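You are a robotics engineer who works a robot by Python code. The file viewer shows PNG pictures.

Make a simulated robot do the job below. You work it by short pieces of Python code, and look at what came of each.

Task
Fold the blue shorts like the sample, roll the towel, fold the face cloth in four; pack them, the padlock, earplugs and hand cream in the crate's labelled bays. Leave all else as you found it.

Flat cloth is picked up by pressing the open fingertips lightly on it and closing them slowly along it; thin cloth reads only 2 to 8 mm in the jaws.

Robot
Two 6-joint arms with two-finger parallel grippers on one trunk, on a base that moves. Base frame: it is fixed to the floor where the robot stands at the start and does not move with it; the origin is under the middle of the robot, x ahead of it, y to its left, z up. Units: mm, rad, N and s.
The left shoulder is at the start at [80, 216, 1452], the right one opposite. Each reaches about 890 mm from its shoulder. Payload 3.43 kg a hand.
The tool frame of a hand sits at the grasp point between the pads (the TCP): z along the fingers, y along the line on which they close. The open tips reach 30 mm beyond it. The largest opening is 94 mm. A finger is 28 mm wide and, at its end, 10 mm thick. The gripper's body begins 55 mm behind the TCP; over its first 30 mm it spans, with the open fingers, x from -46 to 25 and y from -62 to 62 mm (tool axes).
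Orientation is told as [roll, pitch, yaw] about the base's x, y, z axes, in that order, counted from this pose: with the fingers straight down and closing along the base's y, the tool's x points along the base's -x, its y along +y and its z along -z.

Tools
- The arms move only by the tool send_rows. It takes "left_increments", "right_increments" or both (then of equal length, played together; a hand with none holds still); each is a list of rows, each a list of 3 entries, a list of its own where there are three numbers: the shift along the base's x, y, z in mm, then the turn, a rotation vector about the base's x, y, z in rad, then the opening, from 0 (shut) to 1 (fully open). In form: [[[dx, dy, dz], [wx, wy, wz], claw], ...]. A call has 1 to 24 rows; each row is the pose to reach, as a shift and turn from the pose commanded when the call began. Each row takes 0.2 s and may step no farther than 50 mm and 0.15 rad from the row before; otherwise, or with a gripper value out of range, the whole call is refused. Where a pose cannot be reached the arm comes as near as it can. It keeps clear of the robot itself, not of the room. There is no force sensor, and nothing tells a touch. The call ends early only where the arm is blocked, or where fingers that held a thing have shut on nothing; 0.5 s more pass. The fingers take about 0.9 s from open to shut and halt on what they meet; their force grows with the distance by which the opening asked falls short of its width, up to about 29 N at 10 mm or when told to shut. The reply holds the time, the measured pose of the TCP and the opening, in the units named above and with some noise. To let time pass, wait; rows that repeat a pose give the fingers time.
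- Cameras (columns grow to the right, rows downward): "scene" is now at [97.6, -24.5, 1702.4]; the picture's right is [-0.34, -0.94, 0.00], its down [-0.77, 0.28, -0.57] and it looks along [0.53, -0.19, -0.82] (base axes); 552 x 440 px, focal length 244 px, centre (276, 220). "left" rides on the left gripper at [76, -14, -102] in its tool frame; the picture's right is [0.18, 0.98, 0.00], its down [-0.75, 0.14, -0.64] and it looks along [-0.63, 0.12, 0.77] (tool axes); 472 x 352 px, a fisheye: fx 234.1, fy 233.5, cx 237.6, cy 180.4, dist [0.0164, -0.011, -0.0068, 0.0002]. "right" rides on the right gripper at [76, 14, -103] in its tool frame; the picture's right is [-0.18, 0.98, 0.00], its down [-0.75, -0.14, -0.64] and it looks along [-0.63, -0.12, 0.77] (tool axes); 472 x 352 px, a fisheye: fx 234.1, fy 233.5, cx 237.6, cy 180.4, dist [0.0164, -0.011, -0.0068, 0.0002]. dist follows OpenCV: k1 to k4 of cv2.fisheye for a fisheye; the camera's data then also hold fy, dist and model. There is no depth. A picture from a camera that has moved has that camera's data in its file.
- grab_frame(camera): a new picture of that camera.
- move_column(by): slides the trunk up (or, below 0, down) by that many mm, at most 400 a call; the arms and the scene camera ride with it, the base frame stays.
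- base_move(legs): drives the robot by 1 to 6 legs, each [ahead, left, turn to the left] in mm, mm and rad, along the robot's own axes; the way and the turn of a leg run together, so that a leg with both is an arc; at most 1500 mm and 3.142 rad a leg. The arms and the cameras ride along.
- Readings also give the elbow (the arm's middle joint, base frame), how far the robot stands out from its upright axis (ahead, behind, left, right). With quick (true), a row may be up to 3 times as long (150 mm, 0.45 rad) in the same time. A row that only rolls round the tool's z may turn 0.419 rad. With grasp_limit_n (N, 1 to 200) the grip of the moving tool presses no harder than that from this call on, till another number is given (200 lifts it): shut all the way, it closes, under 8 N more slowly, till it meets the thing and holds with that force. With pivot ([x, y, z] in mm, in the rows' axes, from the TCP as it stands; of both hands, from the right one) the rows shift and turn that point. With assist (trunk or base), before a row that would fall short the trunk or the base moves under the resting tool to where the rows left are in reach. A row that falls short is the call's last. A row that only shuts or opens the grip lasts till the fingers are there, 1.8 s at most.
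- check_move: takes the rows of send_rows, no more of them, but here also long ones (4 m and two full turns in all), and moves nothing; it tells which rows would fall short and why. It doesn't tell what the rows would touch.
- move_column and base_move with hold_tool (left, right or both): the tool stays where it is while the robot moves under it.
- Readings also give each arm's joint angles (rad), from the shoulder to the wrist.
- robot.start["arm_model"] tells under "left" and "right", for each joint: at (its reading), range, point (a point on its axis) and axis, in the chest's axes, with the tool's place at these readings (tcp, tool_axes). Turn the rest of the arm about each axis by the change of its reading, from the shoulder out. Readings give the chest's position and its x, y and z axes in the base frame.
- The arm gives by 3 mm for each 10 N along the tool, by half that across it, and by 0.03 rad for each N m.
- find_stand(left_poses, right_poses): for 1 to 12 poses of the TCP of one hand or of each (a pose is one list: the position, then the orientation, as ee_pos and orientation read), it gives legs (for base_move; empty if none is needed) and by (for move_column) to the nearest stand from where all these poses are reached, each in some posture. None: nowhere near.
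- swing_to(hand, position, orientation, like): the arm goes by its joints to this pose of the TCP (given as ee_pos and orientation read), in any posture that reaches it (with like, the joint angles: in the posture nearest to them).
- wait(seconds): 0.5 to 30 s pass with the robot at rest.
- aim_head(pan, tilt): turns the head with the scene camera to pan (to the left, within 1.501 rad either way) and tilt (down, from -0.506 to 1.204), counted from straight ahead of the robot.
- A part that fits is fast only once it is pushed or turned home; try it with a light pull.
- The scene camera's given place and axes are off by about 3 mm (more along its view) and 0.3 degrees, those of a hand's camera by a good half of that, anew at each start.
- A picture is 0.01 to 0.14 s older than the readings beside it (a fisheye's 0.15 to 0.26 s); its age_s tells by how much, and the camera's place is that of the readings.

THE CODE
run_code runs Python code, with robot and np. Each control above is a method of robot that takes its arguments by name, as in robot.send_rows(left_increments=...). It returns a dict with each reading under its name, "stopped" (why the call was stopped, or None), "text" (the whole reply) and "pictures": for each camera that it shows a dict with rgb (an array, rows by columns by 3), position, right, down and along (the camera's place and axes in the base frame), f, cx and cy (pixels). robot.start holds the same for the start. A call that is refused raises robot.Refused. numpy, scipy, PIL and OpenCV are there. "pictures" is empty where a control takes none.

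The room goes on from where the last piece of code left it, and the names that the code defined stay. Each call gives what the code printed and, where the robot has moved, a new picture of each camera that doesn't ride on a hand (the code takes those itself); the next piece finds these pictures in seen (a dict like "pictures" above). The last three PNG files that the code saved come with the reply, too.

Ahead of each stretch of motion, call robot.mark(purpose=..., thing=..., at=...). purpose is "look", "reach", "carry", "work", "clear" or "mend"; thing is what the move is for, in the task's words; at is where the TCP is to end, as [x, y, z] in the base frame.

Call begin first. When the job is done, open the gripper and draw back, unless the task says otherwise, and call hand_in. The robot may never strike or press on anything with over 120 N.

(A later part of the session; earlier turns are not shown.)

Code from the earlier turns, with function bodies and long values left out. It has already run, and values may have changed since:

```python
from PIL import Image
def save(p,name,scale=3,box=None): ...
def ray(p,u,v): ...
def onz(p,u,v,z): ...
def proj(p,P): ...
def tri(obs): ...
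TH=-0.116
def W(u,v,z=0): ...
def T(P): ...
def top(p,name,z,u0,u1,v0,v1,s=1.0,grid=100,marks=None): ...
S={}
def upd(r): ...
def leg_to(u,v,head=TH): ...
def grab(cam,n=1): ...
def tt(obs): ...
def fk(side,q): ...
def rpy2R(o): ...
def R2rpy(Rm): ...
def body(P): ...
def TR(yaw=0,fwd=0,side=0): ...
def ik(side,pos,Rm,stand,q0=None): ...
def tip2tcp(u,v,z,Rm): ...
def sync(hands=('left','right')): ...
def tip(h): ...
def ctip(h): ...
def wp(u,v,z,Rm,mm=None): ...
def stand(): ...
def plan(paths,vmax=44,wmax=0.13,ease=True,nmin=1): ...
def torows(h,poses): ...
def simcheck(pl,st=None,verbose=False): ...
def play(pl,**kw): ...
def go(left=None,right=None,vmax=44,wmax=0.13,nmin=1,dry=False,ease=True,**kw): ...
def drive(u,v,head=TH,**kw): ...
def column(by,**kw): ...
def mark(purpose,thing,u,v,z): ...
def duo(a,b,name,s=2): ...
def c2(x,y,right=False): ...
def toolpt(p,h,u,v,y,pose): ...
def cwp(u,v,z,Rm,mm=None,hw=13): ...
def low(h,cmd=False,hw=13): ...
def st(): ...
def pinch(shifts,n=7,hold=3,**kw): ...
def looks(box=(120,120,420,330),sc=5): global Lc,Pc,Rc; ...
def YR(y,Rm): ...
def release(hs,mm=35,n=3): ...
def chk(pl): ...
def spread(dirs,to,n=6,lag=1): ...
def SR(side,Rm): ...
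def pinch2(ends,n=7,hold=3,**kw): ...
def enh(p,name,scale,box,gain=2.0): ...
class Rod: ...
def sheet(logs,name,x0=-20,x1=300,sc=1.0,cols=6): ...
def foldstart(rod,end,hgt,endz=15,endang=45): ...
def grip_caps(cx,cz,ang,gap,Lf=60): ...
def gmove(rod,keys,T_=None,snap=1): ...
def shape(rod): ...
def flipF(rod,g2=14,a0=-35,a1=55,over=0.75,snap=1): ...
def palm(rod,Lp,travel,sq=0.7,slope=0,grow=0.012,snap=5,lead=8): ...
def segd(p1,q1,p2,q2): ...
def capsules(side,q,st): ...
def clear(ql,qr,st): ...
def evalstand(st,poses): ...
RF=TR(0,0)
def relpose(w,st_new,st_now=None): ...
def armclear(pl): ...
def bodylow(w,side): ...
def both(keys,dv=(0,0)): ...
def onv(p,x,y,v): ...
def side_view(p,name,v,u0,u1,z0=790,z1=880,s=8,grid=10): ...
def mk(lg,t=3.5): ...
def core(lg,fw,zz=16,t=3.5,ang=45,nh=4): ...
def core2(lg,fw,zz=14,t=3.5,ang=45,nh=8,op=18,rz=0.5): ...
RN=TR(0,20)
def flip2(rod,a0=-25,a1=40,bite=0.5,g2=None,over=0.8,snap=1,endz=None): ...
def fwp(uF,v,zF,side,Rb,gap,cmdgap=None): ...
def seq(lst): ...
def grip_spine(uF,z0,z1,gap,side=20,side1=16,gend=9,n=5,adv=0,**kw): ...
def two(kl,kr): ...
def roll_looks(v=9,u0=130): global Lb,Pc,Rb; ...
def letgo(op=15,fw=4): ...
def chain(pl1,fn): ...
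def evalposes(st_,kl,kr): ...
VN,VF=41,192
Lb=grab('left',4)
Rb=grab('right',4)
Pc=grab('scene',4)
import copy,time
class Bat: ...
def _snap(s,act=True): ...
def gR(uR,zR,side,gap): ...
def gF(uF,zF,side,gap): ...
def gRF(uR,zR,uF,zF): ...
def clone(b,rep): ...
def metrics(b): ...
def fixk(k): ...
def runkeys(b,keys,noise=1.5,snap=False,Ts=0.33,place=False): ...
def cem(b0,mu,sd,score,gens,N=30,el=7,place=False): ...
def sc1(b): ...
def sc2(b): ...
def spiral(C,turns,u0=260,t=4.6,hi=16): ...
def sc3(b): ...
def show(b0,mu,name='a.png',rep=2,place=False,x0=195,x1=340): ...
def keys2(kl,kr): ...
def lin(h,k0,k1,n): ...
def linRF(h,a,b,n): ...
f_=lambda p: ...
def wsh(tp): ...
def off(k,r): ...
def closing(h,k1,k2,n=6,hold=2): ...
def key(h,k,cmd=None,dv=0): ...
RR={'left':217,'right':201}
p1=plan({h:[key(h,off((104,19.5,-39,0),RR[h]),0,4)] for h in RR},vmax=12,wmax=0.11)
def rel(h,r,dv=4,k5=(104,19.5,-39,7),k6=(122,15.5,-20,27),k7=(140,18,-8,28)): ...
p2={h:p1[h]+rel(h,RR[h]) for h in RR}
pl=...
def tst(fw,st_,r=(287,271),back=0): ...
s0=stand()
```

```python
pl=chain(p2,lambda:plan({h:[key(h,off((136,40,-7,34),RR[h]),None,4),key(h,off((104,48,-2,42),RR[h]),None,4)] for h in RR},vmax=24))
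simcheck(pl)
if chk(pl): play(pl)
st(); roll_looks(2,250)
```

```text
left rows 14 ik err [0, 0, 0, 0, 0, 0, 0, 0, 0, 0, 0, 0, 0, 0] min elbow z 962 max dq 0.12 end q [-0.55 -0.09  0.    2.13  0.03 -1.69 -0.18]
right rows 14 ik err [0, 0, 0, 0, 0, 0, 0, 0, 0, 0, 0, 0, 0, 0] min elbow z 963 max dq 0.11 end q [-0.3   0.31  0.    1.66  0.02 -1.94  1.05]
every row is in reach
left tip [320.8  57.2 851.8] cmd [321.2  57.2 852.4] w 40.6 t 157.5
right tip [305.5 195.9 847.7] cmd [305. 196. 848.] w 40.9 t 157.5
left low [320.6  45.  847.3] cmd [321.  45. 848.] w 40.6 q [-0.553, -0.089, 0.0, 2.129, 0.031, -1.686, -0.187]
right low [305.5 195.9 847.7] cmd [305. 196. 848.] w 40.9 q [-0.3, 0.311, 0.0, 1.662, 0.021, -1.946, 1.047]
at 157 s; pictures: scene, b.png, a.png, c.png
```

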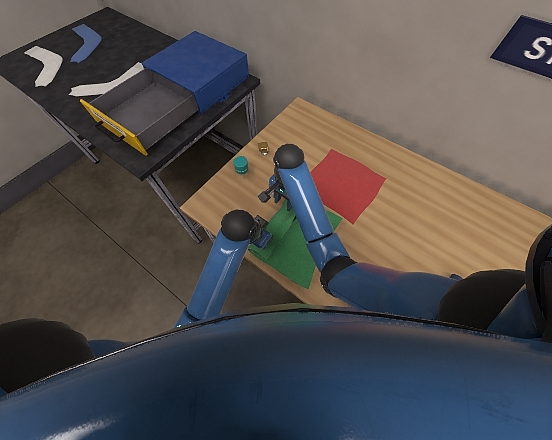

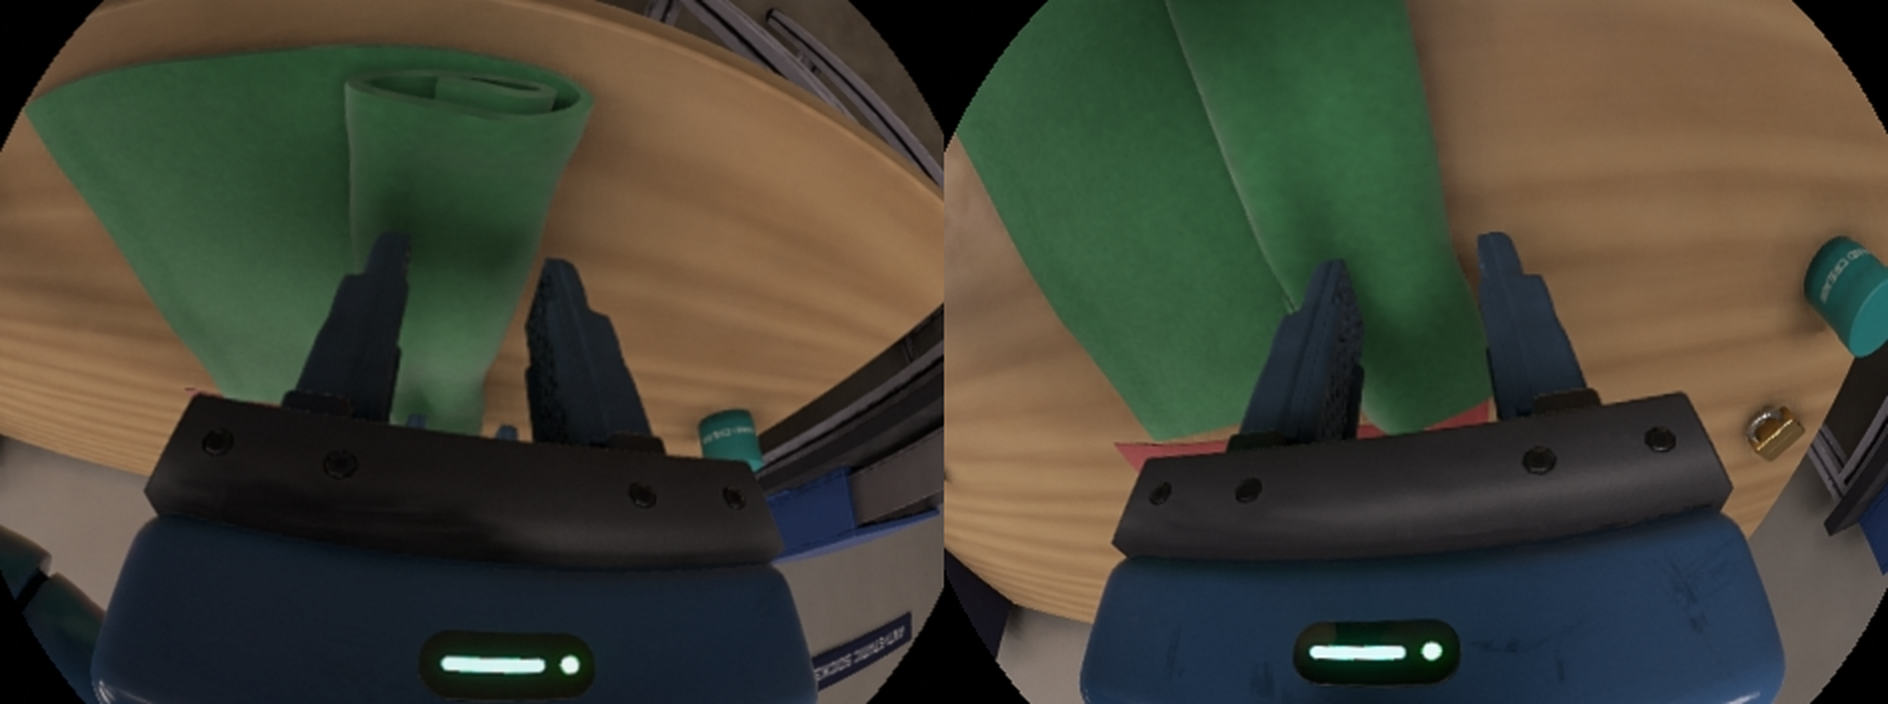

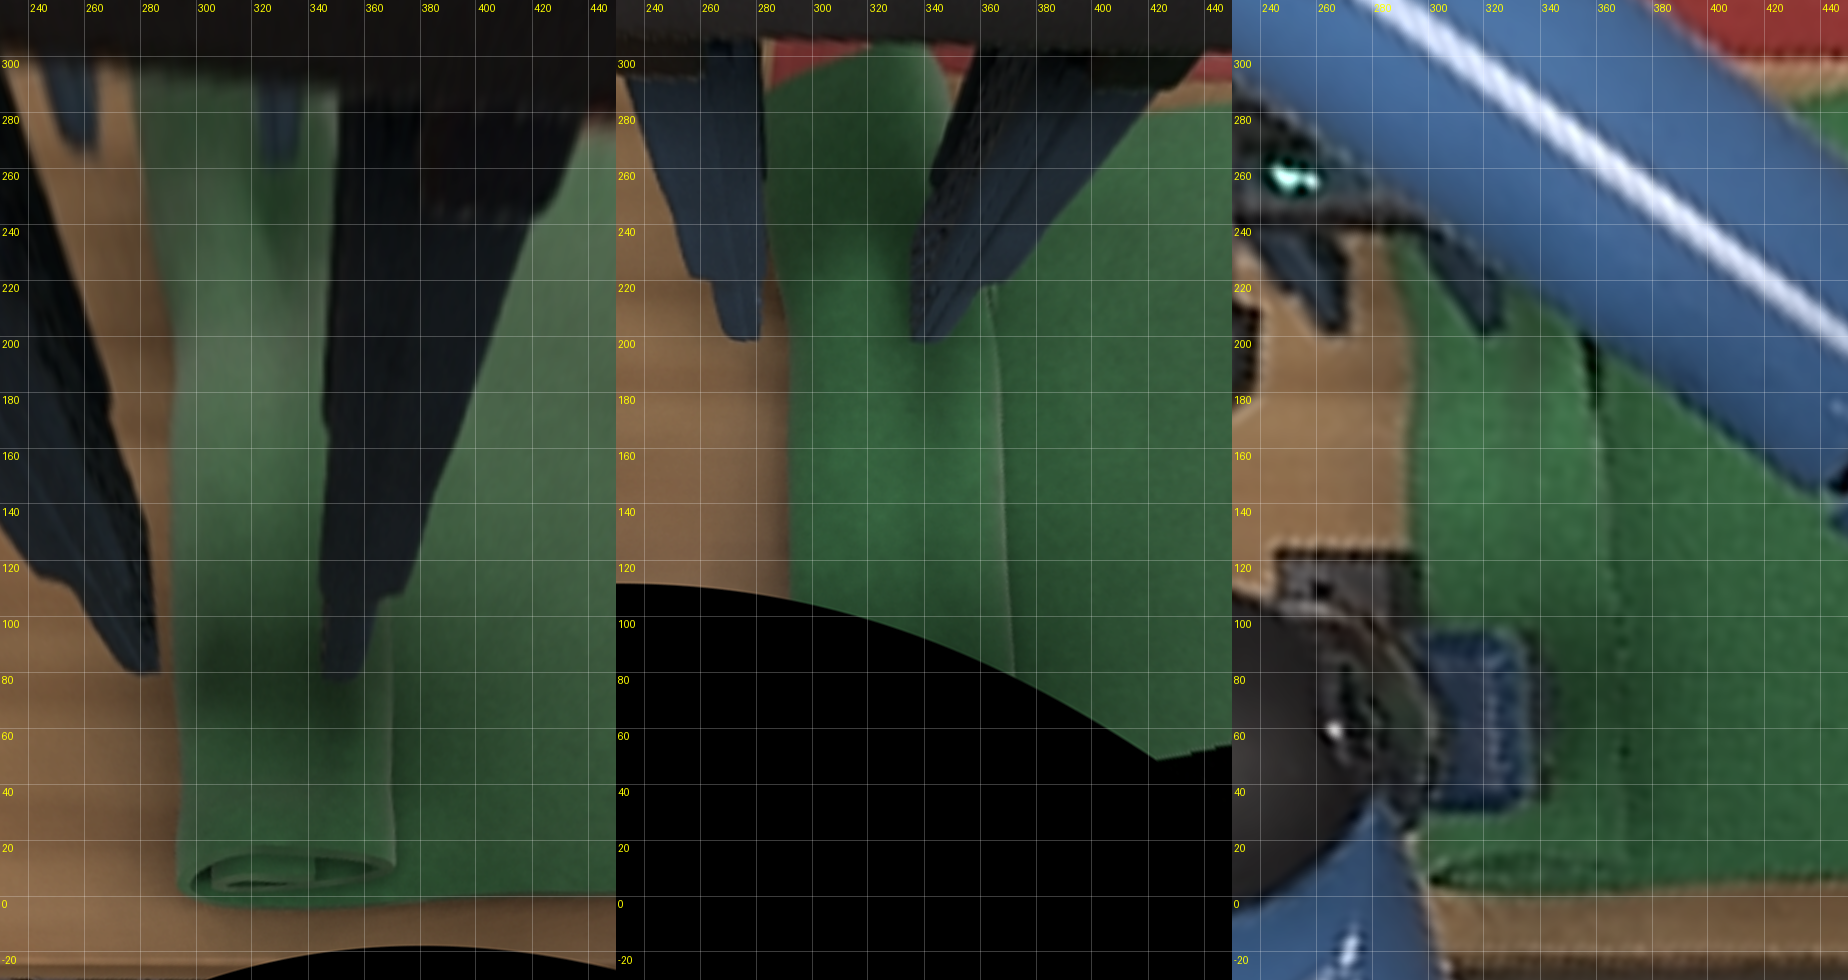

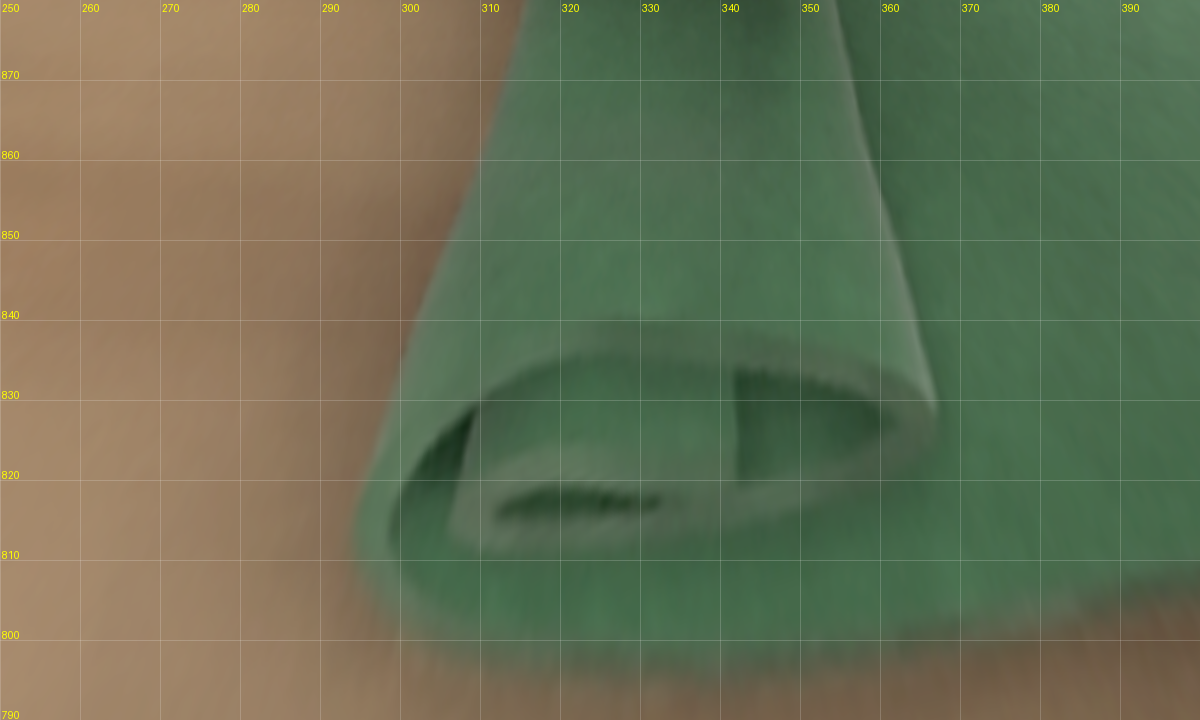

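```python
f_=lambda p: top(p,None,805,240,580,-40,330,1.8,20)
Image.fromarray(np.hstack([f_(Lb),f_(Rb),f_(Pc)])).save('a.png')
PS=[dict(lg=13,mt=.3,mf=2),dict(lg=14,mt=.45,mc=.7,mf=2),dict(lg=15,mt=.35,mc=.9,mf=1.2),dict(lg=14,mc=1.0,mt=.4,mf=2.5)]
sh=[(342,11.5),(325,15),(312,17),(307,12),(313,7),(335,7),(355,8),(367,14),(358,21),(340,23),(320,24),(304,21),(296.5,12),(302,3),(315,2.25),(800,2.25)]
b5=Bat(PS); b5.setshape(sh); b5.rest(1.0); b5.r0=b5.shape()[0]; print(b5.r0,np.round(np.array(metrics(b5)),1),b5.x[:,-1].real)
def mksc(tn,rest0,wmax):
    def sc(b):
        turn,w,h,rev,ruck,rest=metrics(b); return np.minimum(turn,tn)-0.02*np.maximum(0,w-wmax)-0.15*rev-0.015*np.clip(ruck,0,20)+0.008*np.clip(rest0-rest,-20,80)
    return sc
mu6=np.array([gRF(-4,1,34,16),(27,13,-5,5),(50,32,-8,5),(96,33,-24,5),(120,23,-39,5),(138,19,-20,30),(158,22,-8,30)],float)
sd6=np.array([(3,2,4,6),(4,3,7,1),(7,6,10,1),(9,6,10,1),(9,5,5,1),(7,4,10,6),(10,5,10,6)],float)
t0=time.time(); mu6,sd6=cem(b5,mu6,sd6,mksc(2.0,225,68),9,N=30,place=True); print(time.time()-t0); print(fixk(mu6).round(1))
bb=show(b5,mu6,'b.png',2,True,280,480)
```

```text
[296.66019276 296.66125817 296.64806362 296.58334909] [[  1.5   1.5   1.6   1.5]
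 [ 70.4  69.5  69.5  70. ]
 [ 23.3  23.9  25.4  23.9]
 [  0.    0.    0.    0. ]
 [ -0.   -0.   -0.   -0. ]
 [250.  250.  250.  250. ]] [548.25040249 548.00207683 547.96843651 547.92064658]
0 mean cand 2.15 best 2.28 med 2.08
1 mean cand 2.26 best 2.27 med 2.14
2 mean cand 2.26 best 2.28 med 2.2
3 mean cand 2.3 best 2.3 med 2.18
4 mean cand 2.29 best 2.32 med 2.19
5 mean cand 2.28 best 2.3 med 2.23
6 mean cand 2.31 best 2.31 med 2.24
7 mean cand 2.31 best 2.32 med 2.24
8 mean cand 2.35 best 2.35 med 2.23
112.01262831687927
[[ 13.5   9.2  21.8  36.9]
 [ 30.3   9.8   3.    6.3]
 [ 44.7  34.4 -12.8   5.2]
 [ 95.2  36.2 -30.9   5.8]
 [116.9  15.8 -40.1   5.7]
 [141.2  19.7 -11.5  32.4]
 [162.2  18.9  -8.9  20.8]]
[[  2.    2.    2.    2.    2.    2.    2.    2. ]
 [ 70.   70.8  67.2  69.1  70.9  70.1  67.4  69.3]
 [ 27.1  27.9  31.4  28.4  26.4  27.6  31.5  28.9]
 [  0.    0.    0.    0.    0.    0.    0.    0. ]
 [ -0.   -0.   -0.   -0.   -0.   -0.   -0.   -0. ]
 [190.  170.  190.  180.  180.  170.  190.  180. ]]
at 157 s; pictures: a.png, b.png
```

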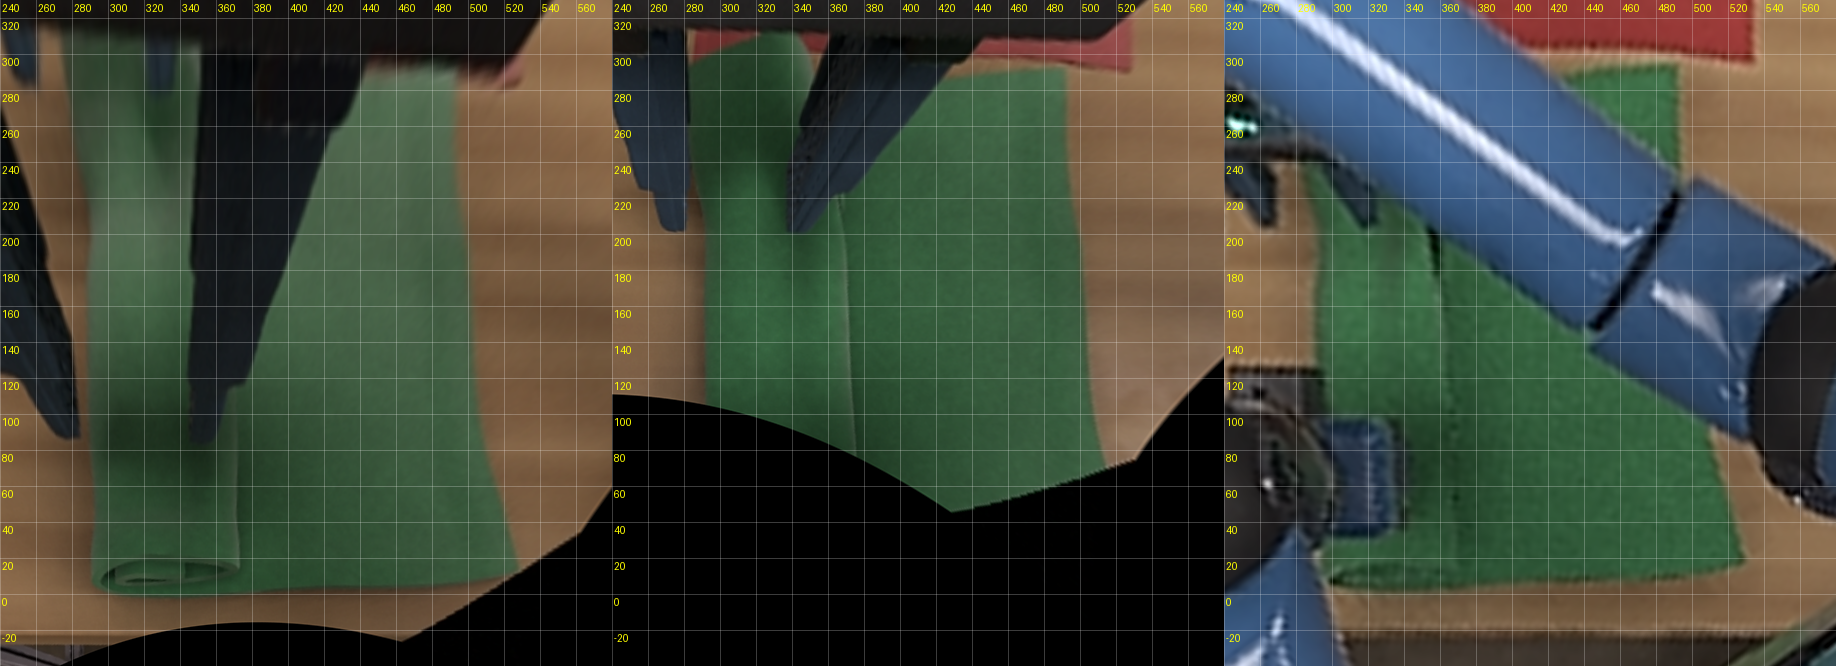

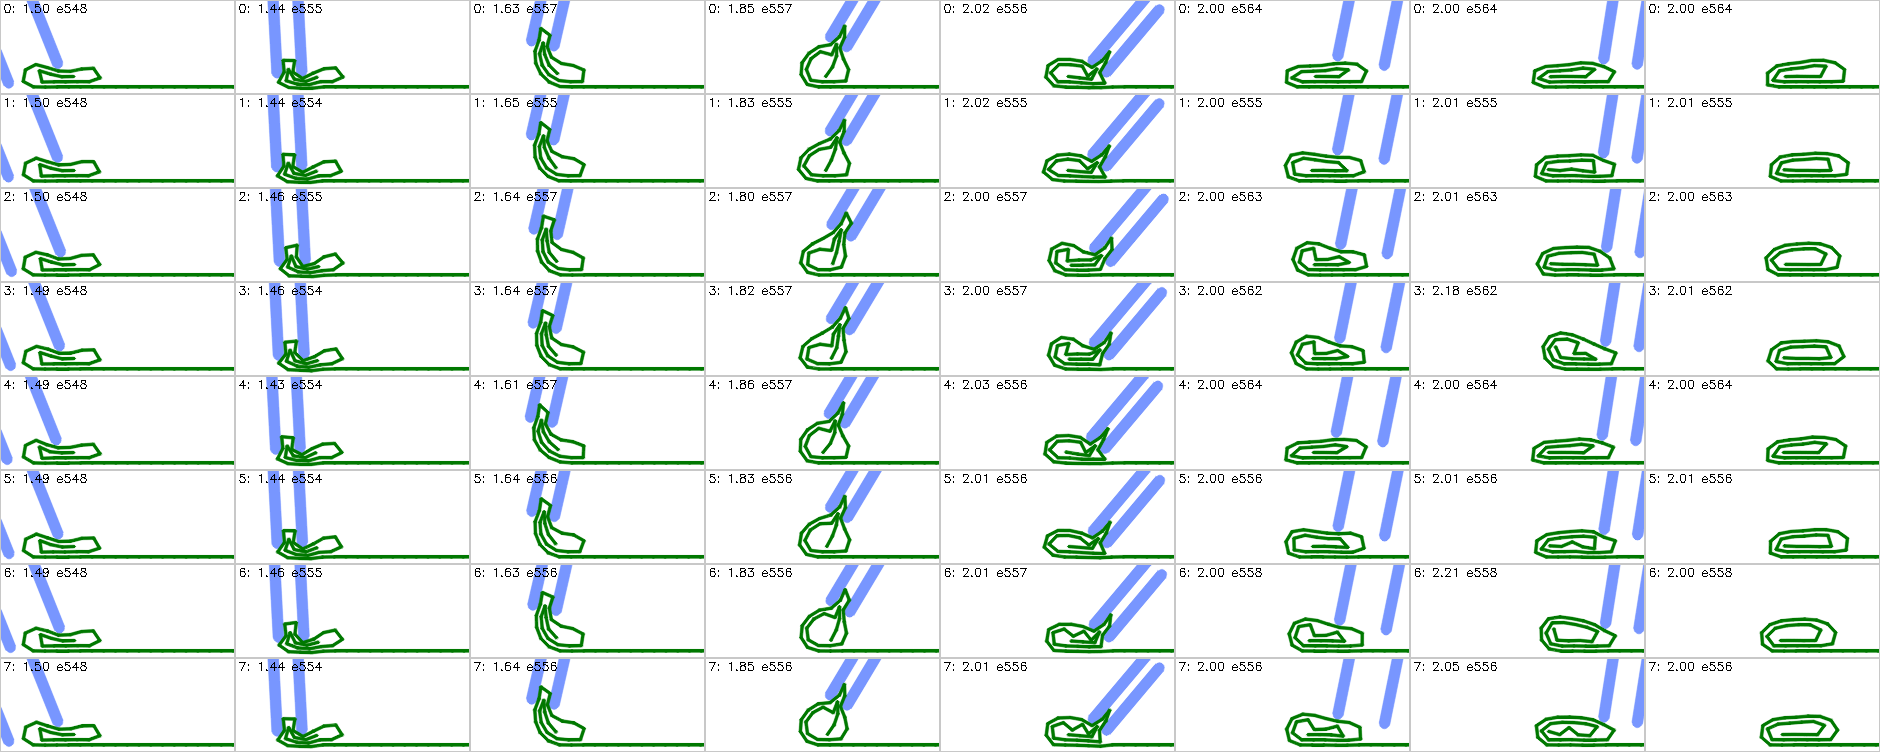

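```python
mark('work','towel: roll',390,120,835)
drive(674,-236,TH+0.74,hold_tool='both')
VN+=4; VF+=4
RR={'left':294,'right':291}
k0=gRF(-6,24,32,36); k1=gRF(-4,1.2,33,16); k2=(30,12.5,0,8)
p1=go(**{h:[key(h,off(k,RR[h])) for k in (k0,k1)] for h in RR},vmax=18,wmax=0.12,dry=True)
pl={h:p1[h]+closing(h,off(k1,RR[h]),off(k2,RR[h])) for h in RR}
simcheck(pl); armclear(pl)
if chk(pl):
    play(pl); st()
    if min(S['left_width'],S['right_width'])>6:
        pl=plan({h:[key(h,off(k,RR[h]),0,dv) for k,dv in (((28,16,-2,0),0),((45,32,-11,0),1),((72,37,-20,0),2),((95,34,-28,0),3))] for h in RR},vmax=17)
        if chk(pl): play(pl)
st(); roll_looks(6,300)
```

```text
base None [ 669.997 -237.551    0.738 1326.2  ] t 159.7
left rows 6 ik err [0, 0, 0, 0, 0, 0] min elbow z 964 max dq 0.12 end q [-0.08  0.07  0.    1.77  0.52 -1.75 -0.47]
right rows 6 ik err [0, 0, 0, 0, 0, 0] min elbow z 1033 max dq 0.18 end q [-0.44  0.84  0.    0.57 -0.14 -1.77  1.18]
left rows 14 ik err [0, 0, 0, 0, 0, 0, 0, 0, 0, 0, 0, 0, 0, 0] min elbow z 963 max dq 0.12 end q [-0.32 -0.05  0.    1.98  0.14 -1.6  -0.39]
right rows 14 ik err [0, 0, 0, 0, 0, 0, 0, 0, 0, 0, 0, 0, 0, 0] min elbow z 1016 max dq 0.19 end q [-0.37  0.45  0.    1.33  0.   -1.78  1.1 ]
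clear [34, 32, 31, 31, 31, 31, 31, 31, 31, 31, 31, 31, 31, 31]
every row is in reach
left tip [325.   57.6 819.2] cmd [324.   57.2 816.9] w 7.9 t 162.7
right tip [321.1 195.7 815.6] cmd [321.  196.  812.5] w 8.2 t 162.7
left low [325.   45.4 814.7] cmd [324.   45.  812.5] w 7.9 q [-0.323, -0.052, 0.0, 1.983, 0.14, -1.604, -0.391]
right low [321.1 195.7 815.6] cmd [321.  196.  812.5] w 8.2 q [-0.367, 0.454, 0.0, 1.339, -0.002, -1.794, 1.108]
every row is in reach
left tip [391.6  60.8 838.5] cmd [391.1  60.2 837.9] w 7.6 t 164.5
right tip [386.7 198.8 834.8] cmd [386. 199. 834.] w 7.9 t 164.5
left low [389.4  48.6 834.5] cmd [389.  48. 834.] w 7.6 q [-0.864, -0.119, 0.0, 2.03, -0.504, -1.574, -0.054]
right low [386.7 198.8 834.8] cmd [386. 199. 834.] w 7.9 q [-0.14, 0.044, 0.0, 1.885, 0.302, -1.545, 0.932]
at 165 s; pictures: scene, b.png, a.png, c.png
```

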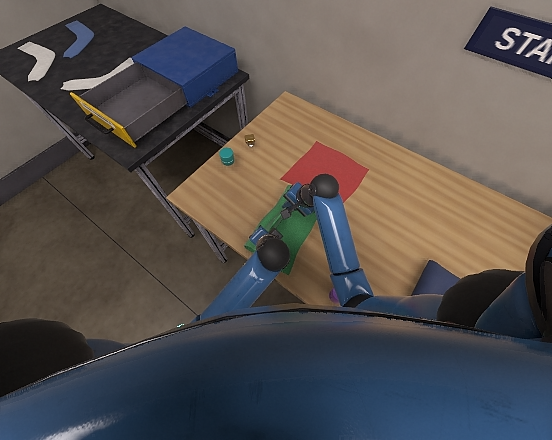

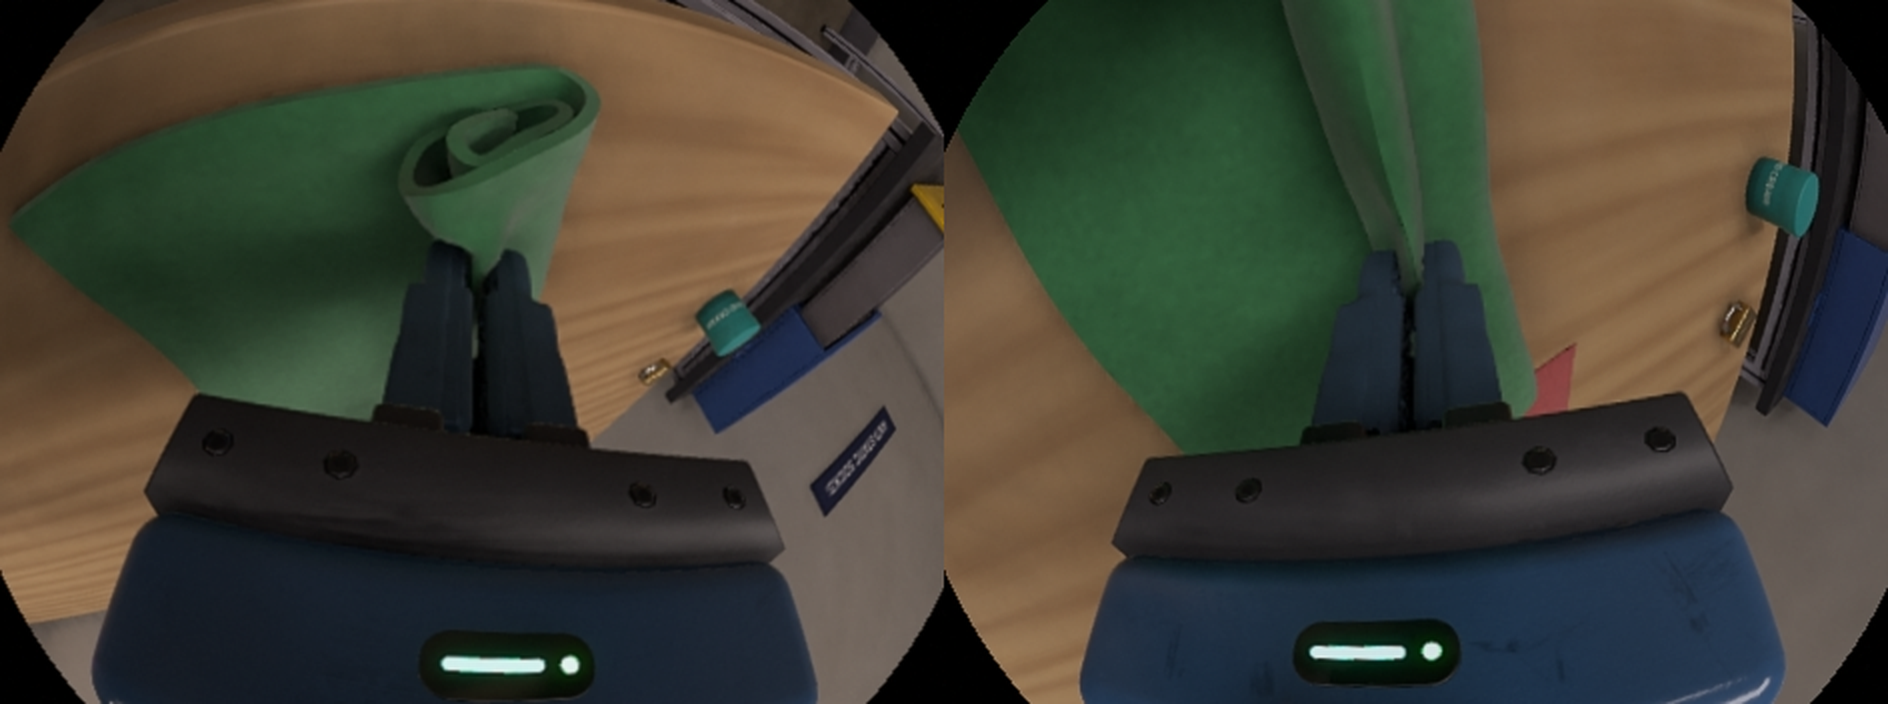

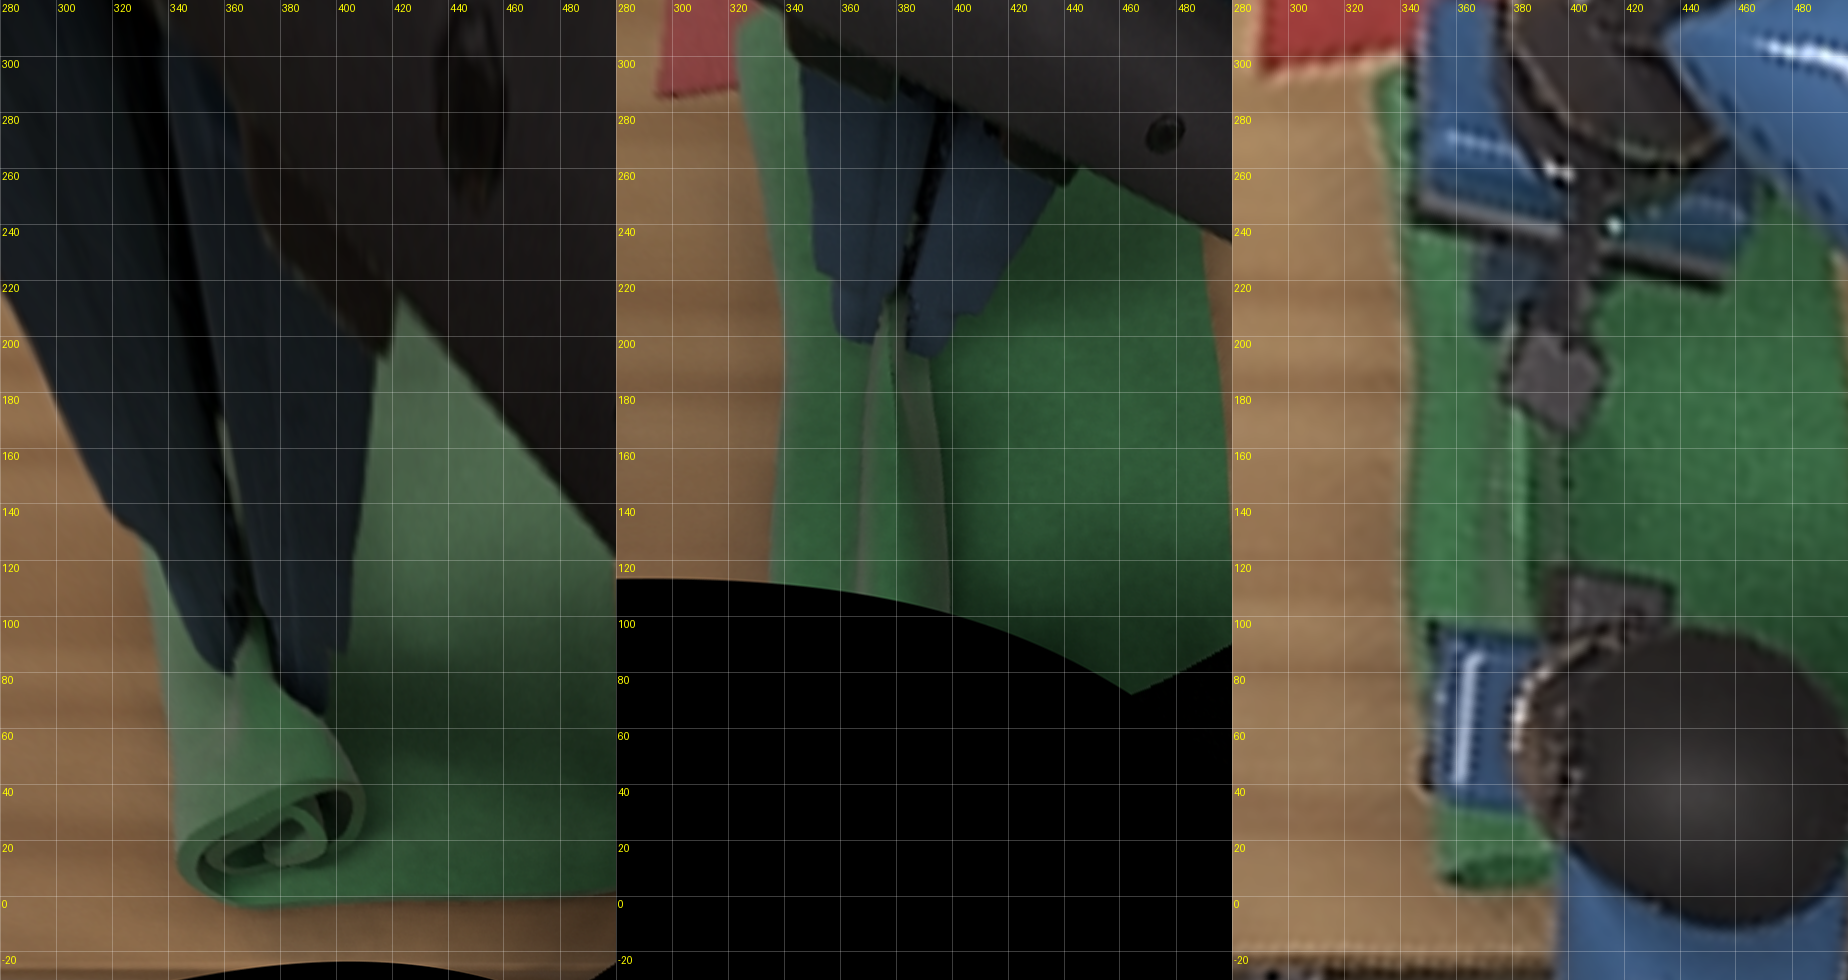

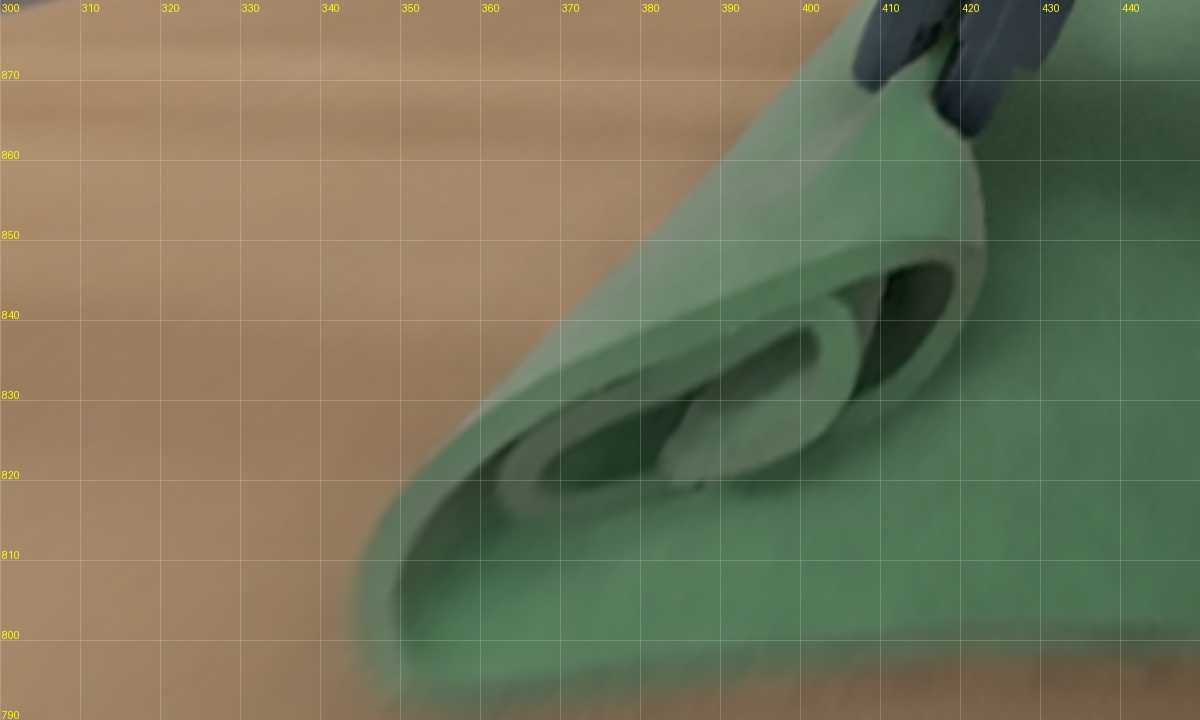

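```python
K5=(116,24,-38,8)
p1=plan({h:[key(h,off(K5,RR[h]),0,4)] for h in RR},vmax=12,wmax=0.11)
p2={h:p1[h]+rel(h,RR[h],4,K5,(137,22,-15,32),(154,23,-8,32)) for h in RR}
pl=chain(p2,lambda:plan({h:[key(h,off((150,44,-8,36),RR[h]),None,4),key(h,off((112,52,-5,42),RR[h]),None,4)] for h in RR},vmax=24))
simcheck(pl)
if chk(pl): play(pl)
st(); roll_looks(6,330)
```

```text
left rows 14 ik err [0, 0, 0, 0, 0, 0, 0, 0, 0, 0, 0, 0, 0, 0] min elbow z 962 max dq 0.15 end q [-0.63 -0.08  0.    2.13 -0.05 -1.7  -0.13]
right rows 14 ik err [0, 0, 0, 0, 0, 0, 0, 0, 0, 0, 0, 0, 0, 0] min elbow z 962 max dq 0.13 end q [-0.25  0.24  0.    1.78  0.05 -1.94  1.01]
every row is in reach
left tip [406.8  61.  857.2] cmd [406.4  61.2 856.4] w 40.9 t 168.2
right tip [404.  200.  852.4] cmd [403. 200. 852.] w 41.2 t 168.2
left low [406.4  48.8 852.8] cmd [406.  49. 852.] w 40.9 q [-0.634, -0.08, 0.0, 2.136, -0.044, -1.696, -0.136]
right low [404.  200.  852.4] cmd [403. 200. 852.] w 41.2 q [-0.246, 0.232, 0.0, 1.787, 0.052, -1.944, 1.009]
at 168 s; pictures: scene, b.png, a.png, c.png
```

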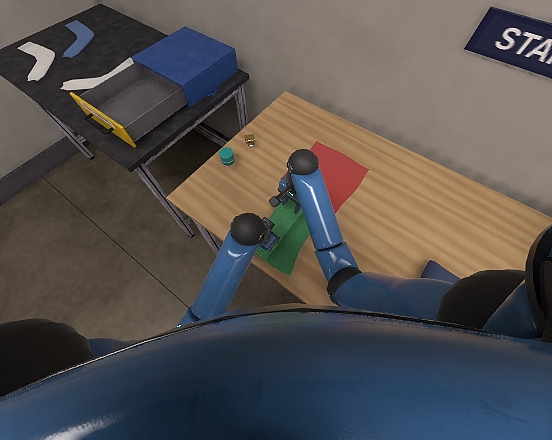

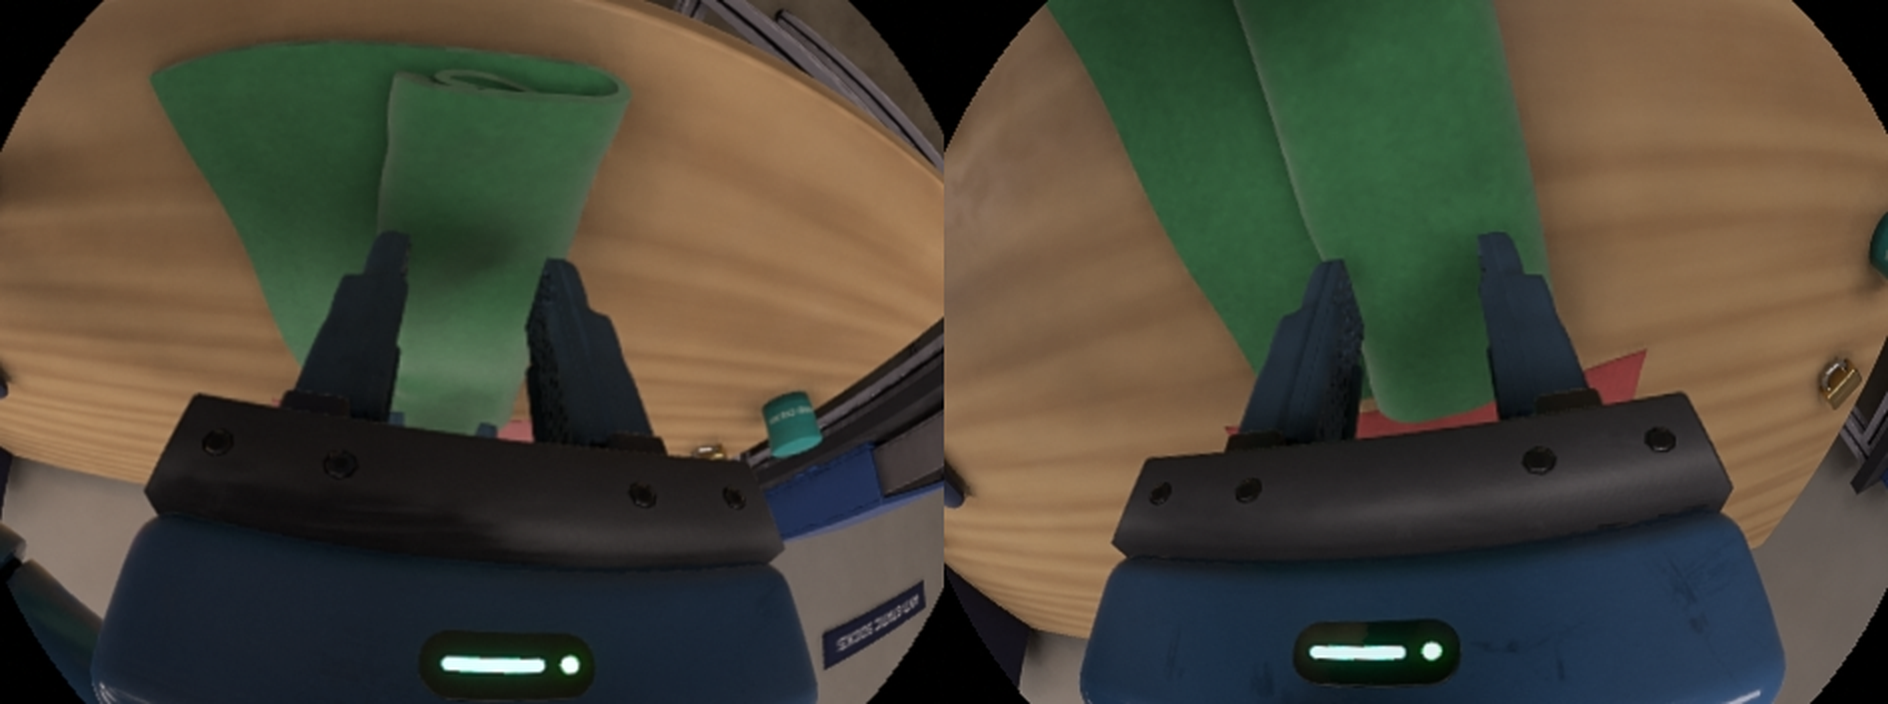

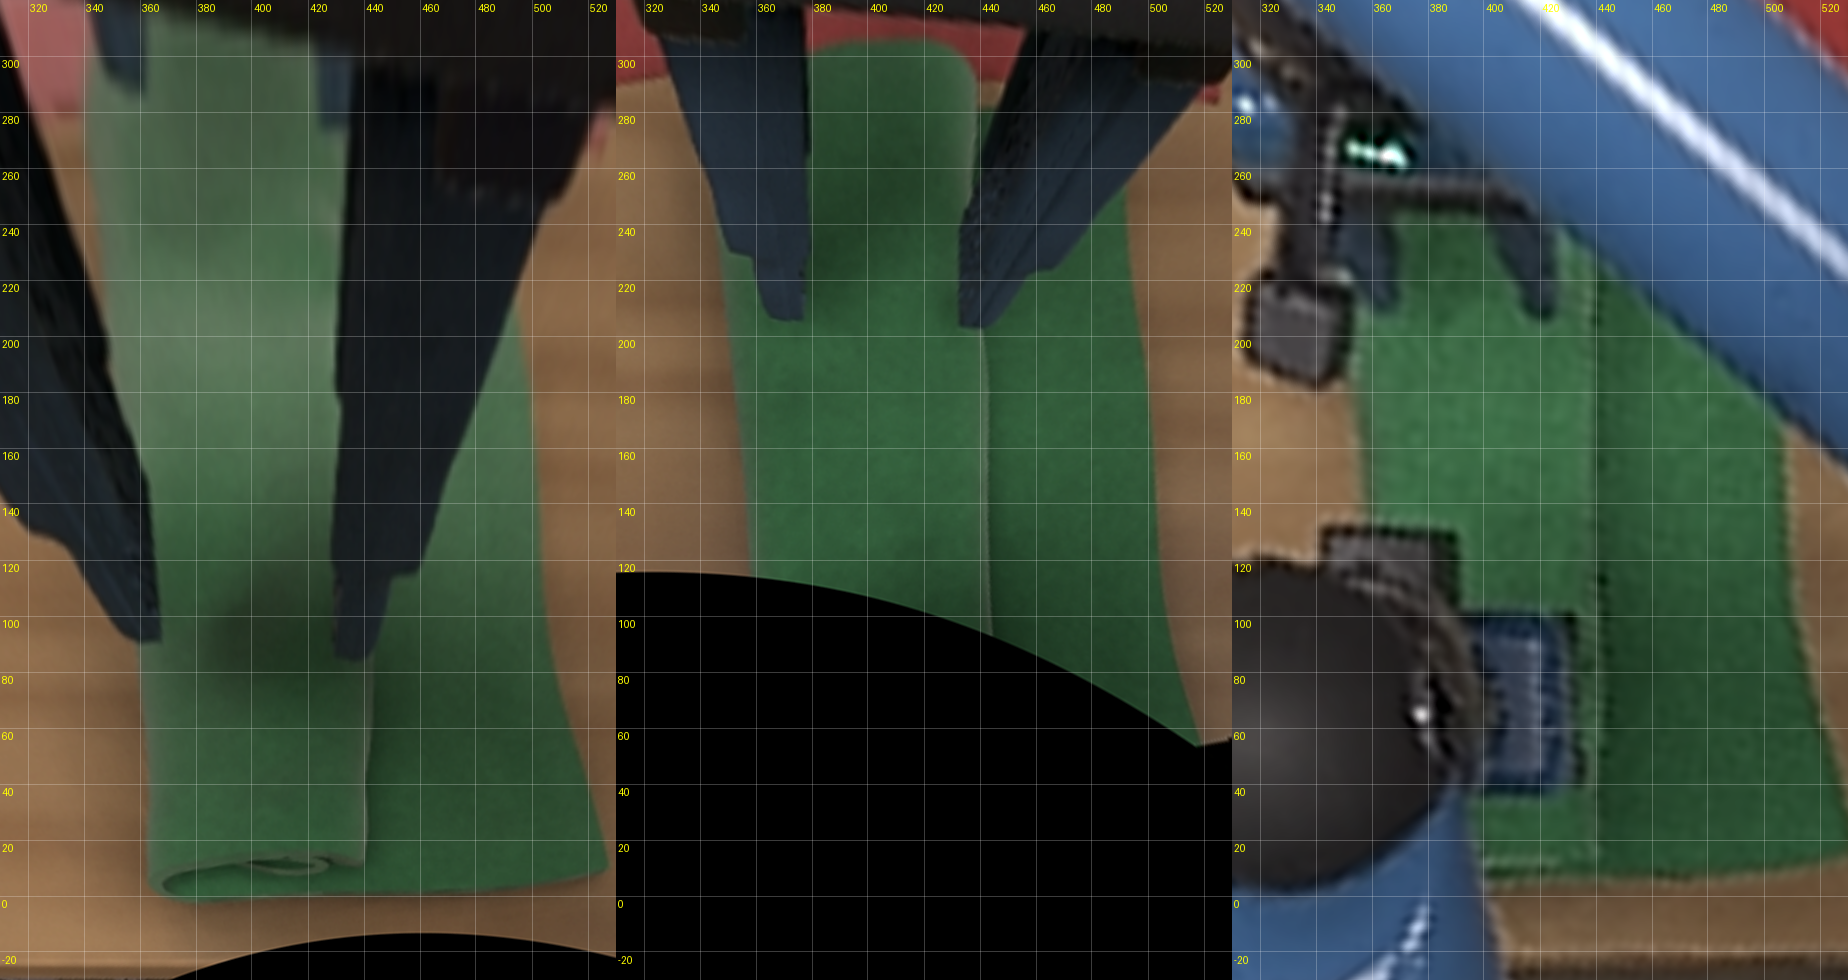

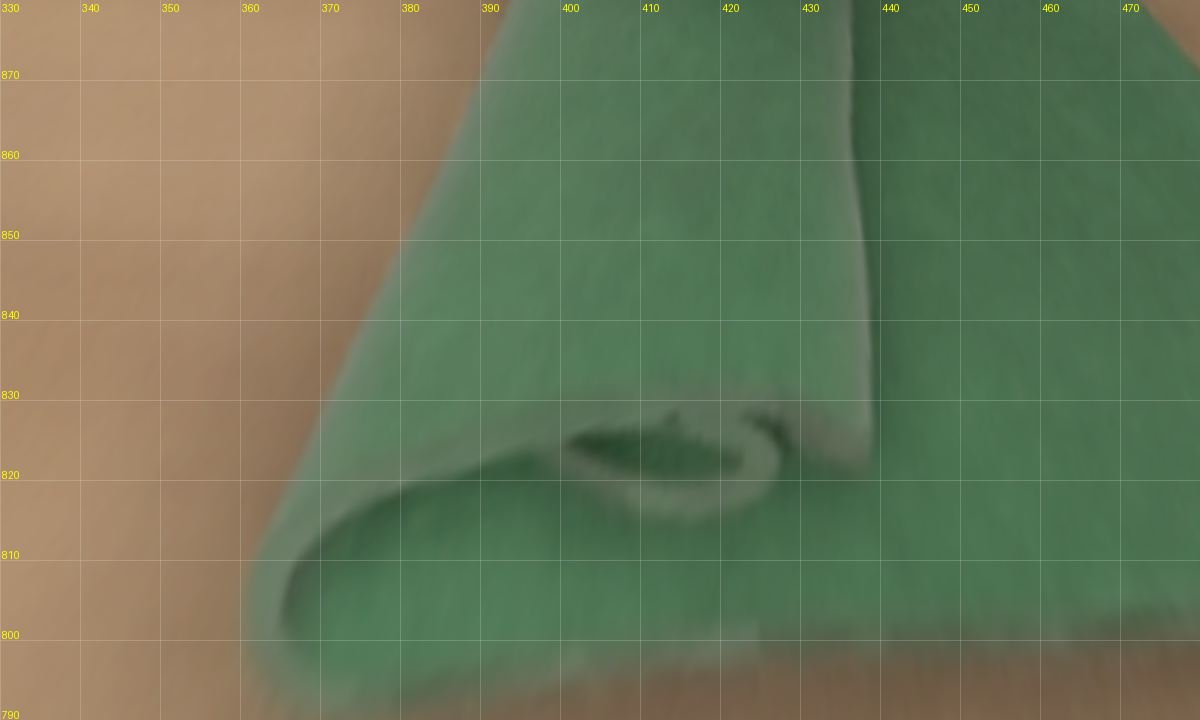

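```python
def sh2(rear):
    return [(392,11.5),(412,11.5),(424,14),(426,19),(415,21.5),(395,21),(380,20),(372,14),(378,7),(400,7),(425,7),(436,10),(439,17),(430,25),(410,27),(390,26),(rear+22,24),(rear+8,19),(rear+2.5,11),(rear+8,3),(rear+20,2.25),(800,2.25)]
b6=Bat(PS*2)
for k in range(8): b6.setshape(sh2(350 if k<4 else 361),k)
b6.rest(1.0); r,f,h=b6.shape(); print(r.round(),f.round(),h.round(),b6.x[:,-1].real.round())
b7=clone(b6,1); b7.log=list(b6.log); d=np.array([32]*4+[14]*4)
uF=f+16
b7.place(gRF(uF-5,42,uF,40)); b7.move(gRF(uF-6,6.5,uF,3.2)); b7.move(gRF(uF-10-d/2,7.5,uF,2.8)); b7.move(gRF(uF-10-d,8,uF,2.8)); b7.move(gRF(uF-6-d,45,uF,40)); b7.rest(0.8)
b7.draw('a.png',sc=1.6,hh=60,x0=315,x1=505); print(np.round(np.array(metrics(b7)),1))
```

```text
[349. 351. 343. 351. 361. 362. 354. 362.] [438. 440. 431. 440. 439. 440. 431. 440.] [25. 27. 28. 27. 25. 27. 29. 27.] [518. 518. 518. 518. 539. 539. 539. 539.]
[[  2.    2.    1.5   2.    2.    2.    1.5   2. ]
 [ 74.7  74.2  81.5  74.8  74.4  73.6  78.7  74.3]
 [ 27.7  27.8  23.7  27.9  27.6  28.6  23.9  28.7]
 [  0.    0.    0.2   0.    0.    0.    0.2   0. ]
 [ -0.   -0.   -0.   -0.   -0.   -0.   -0.   -0. ]
 [190.  190.  210.  190.  190.  190.  210.  190. ]]
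at 168 s; pictures: a.png
```

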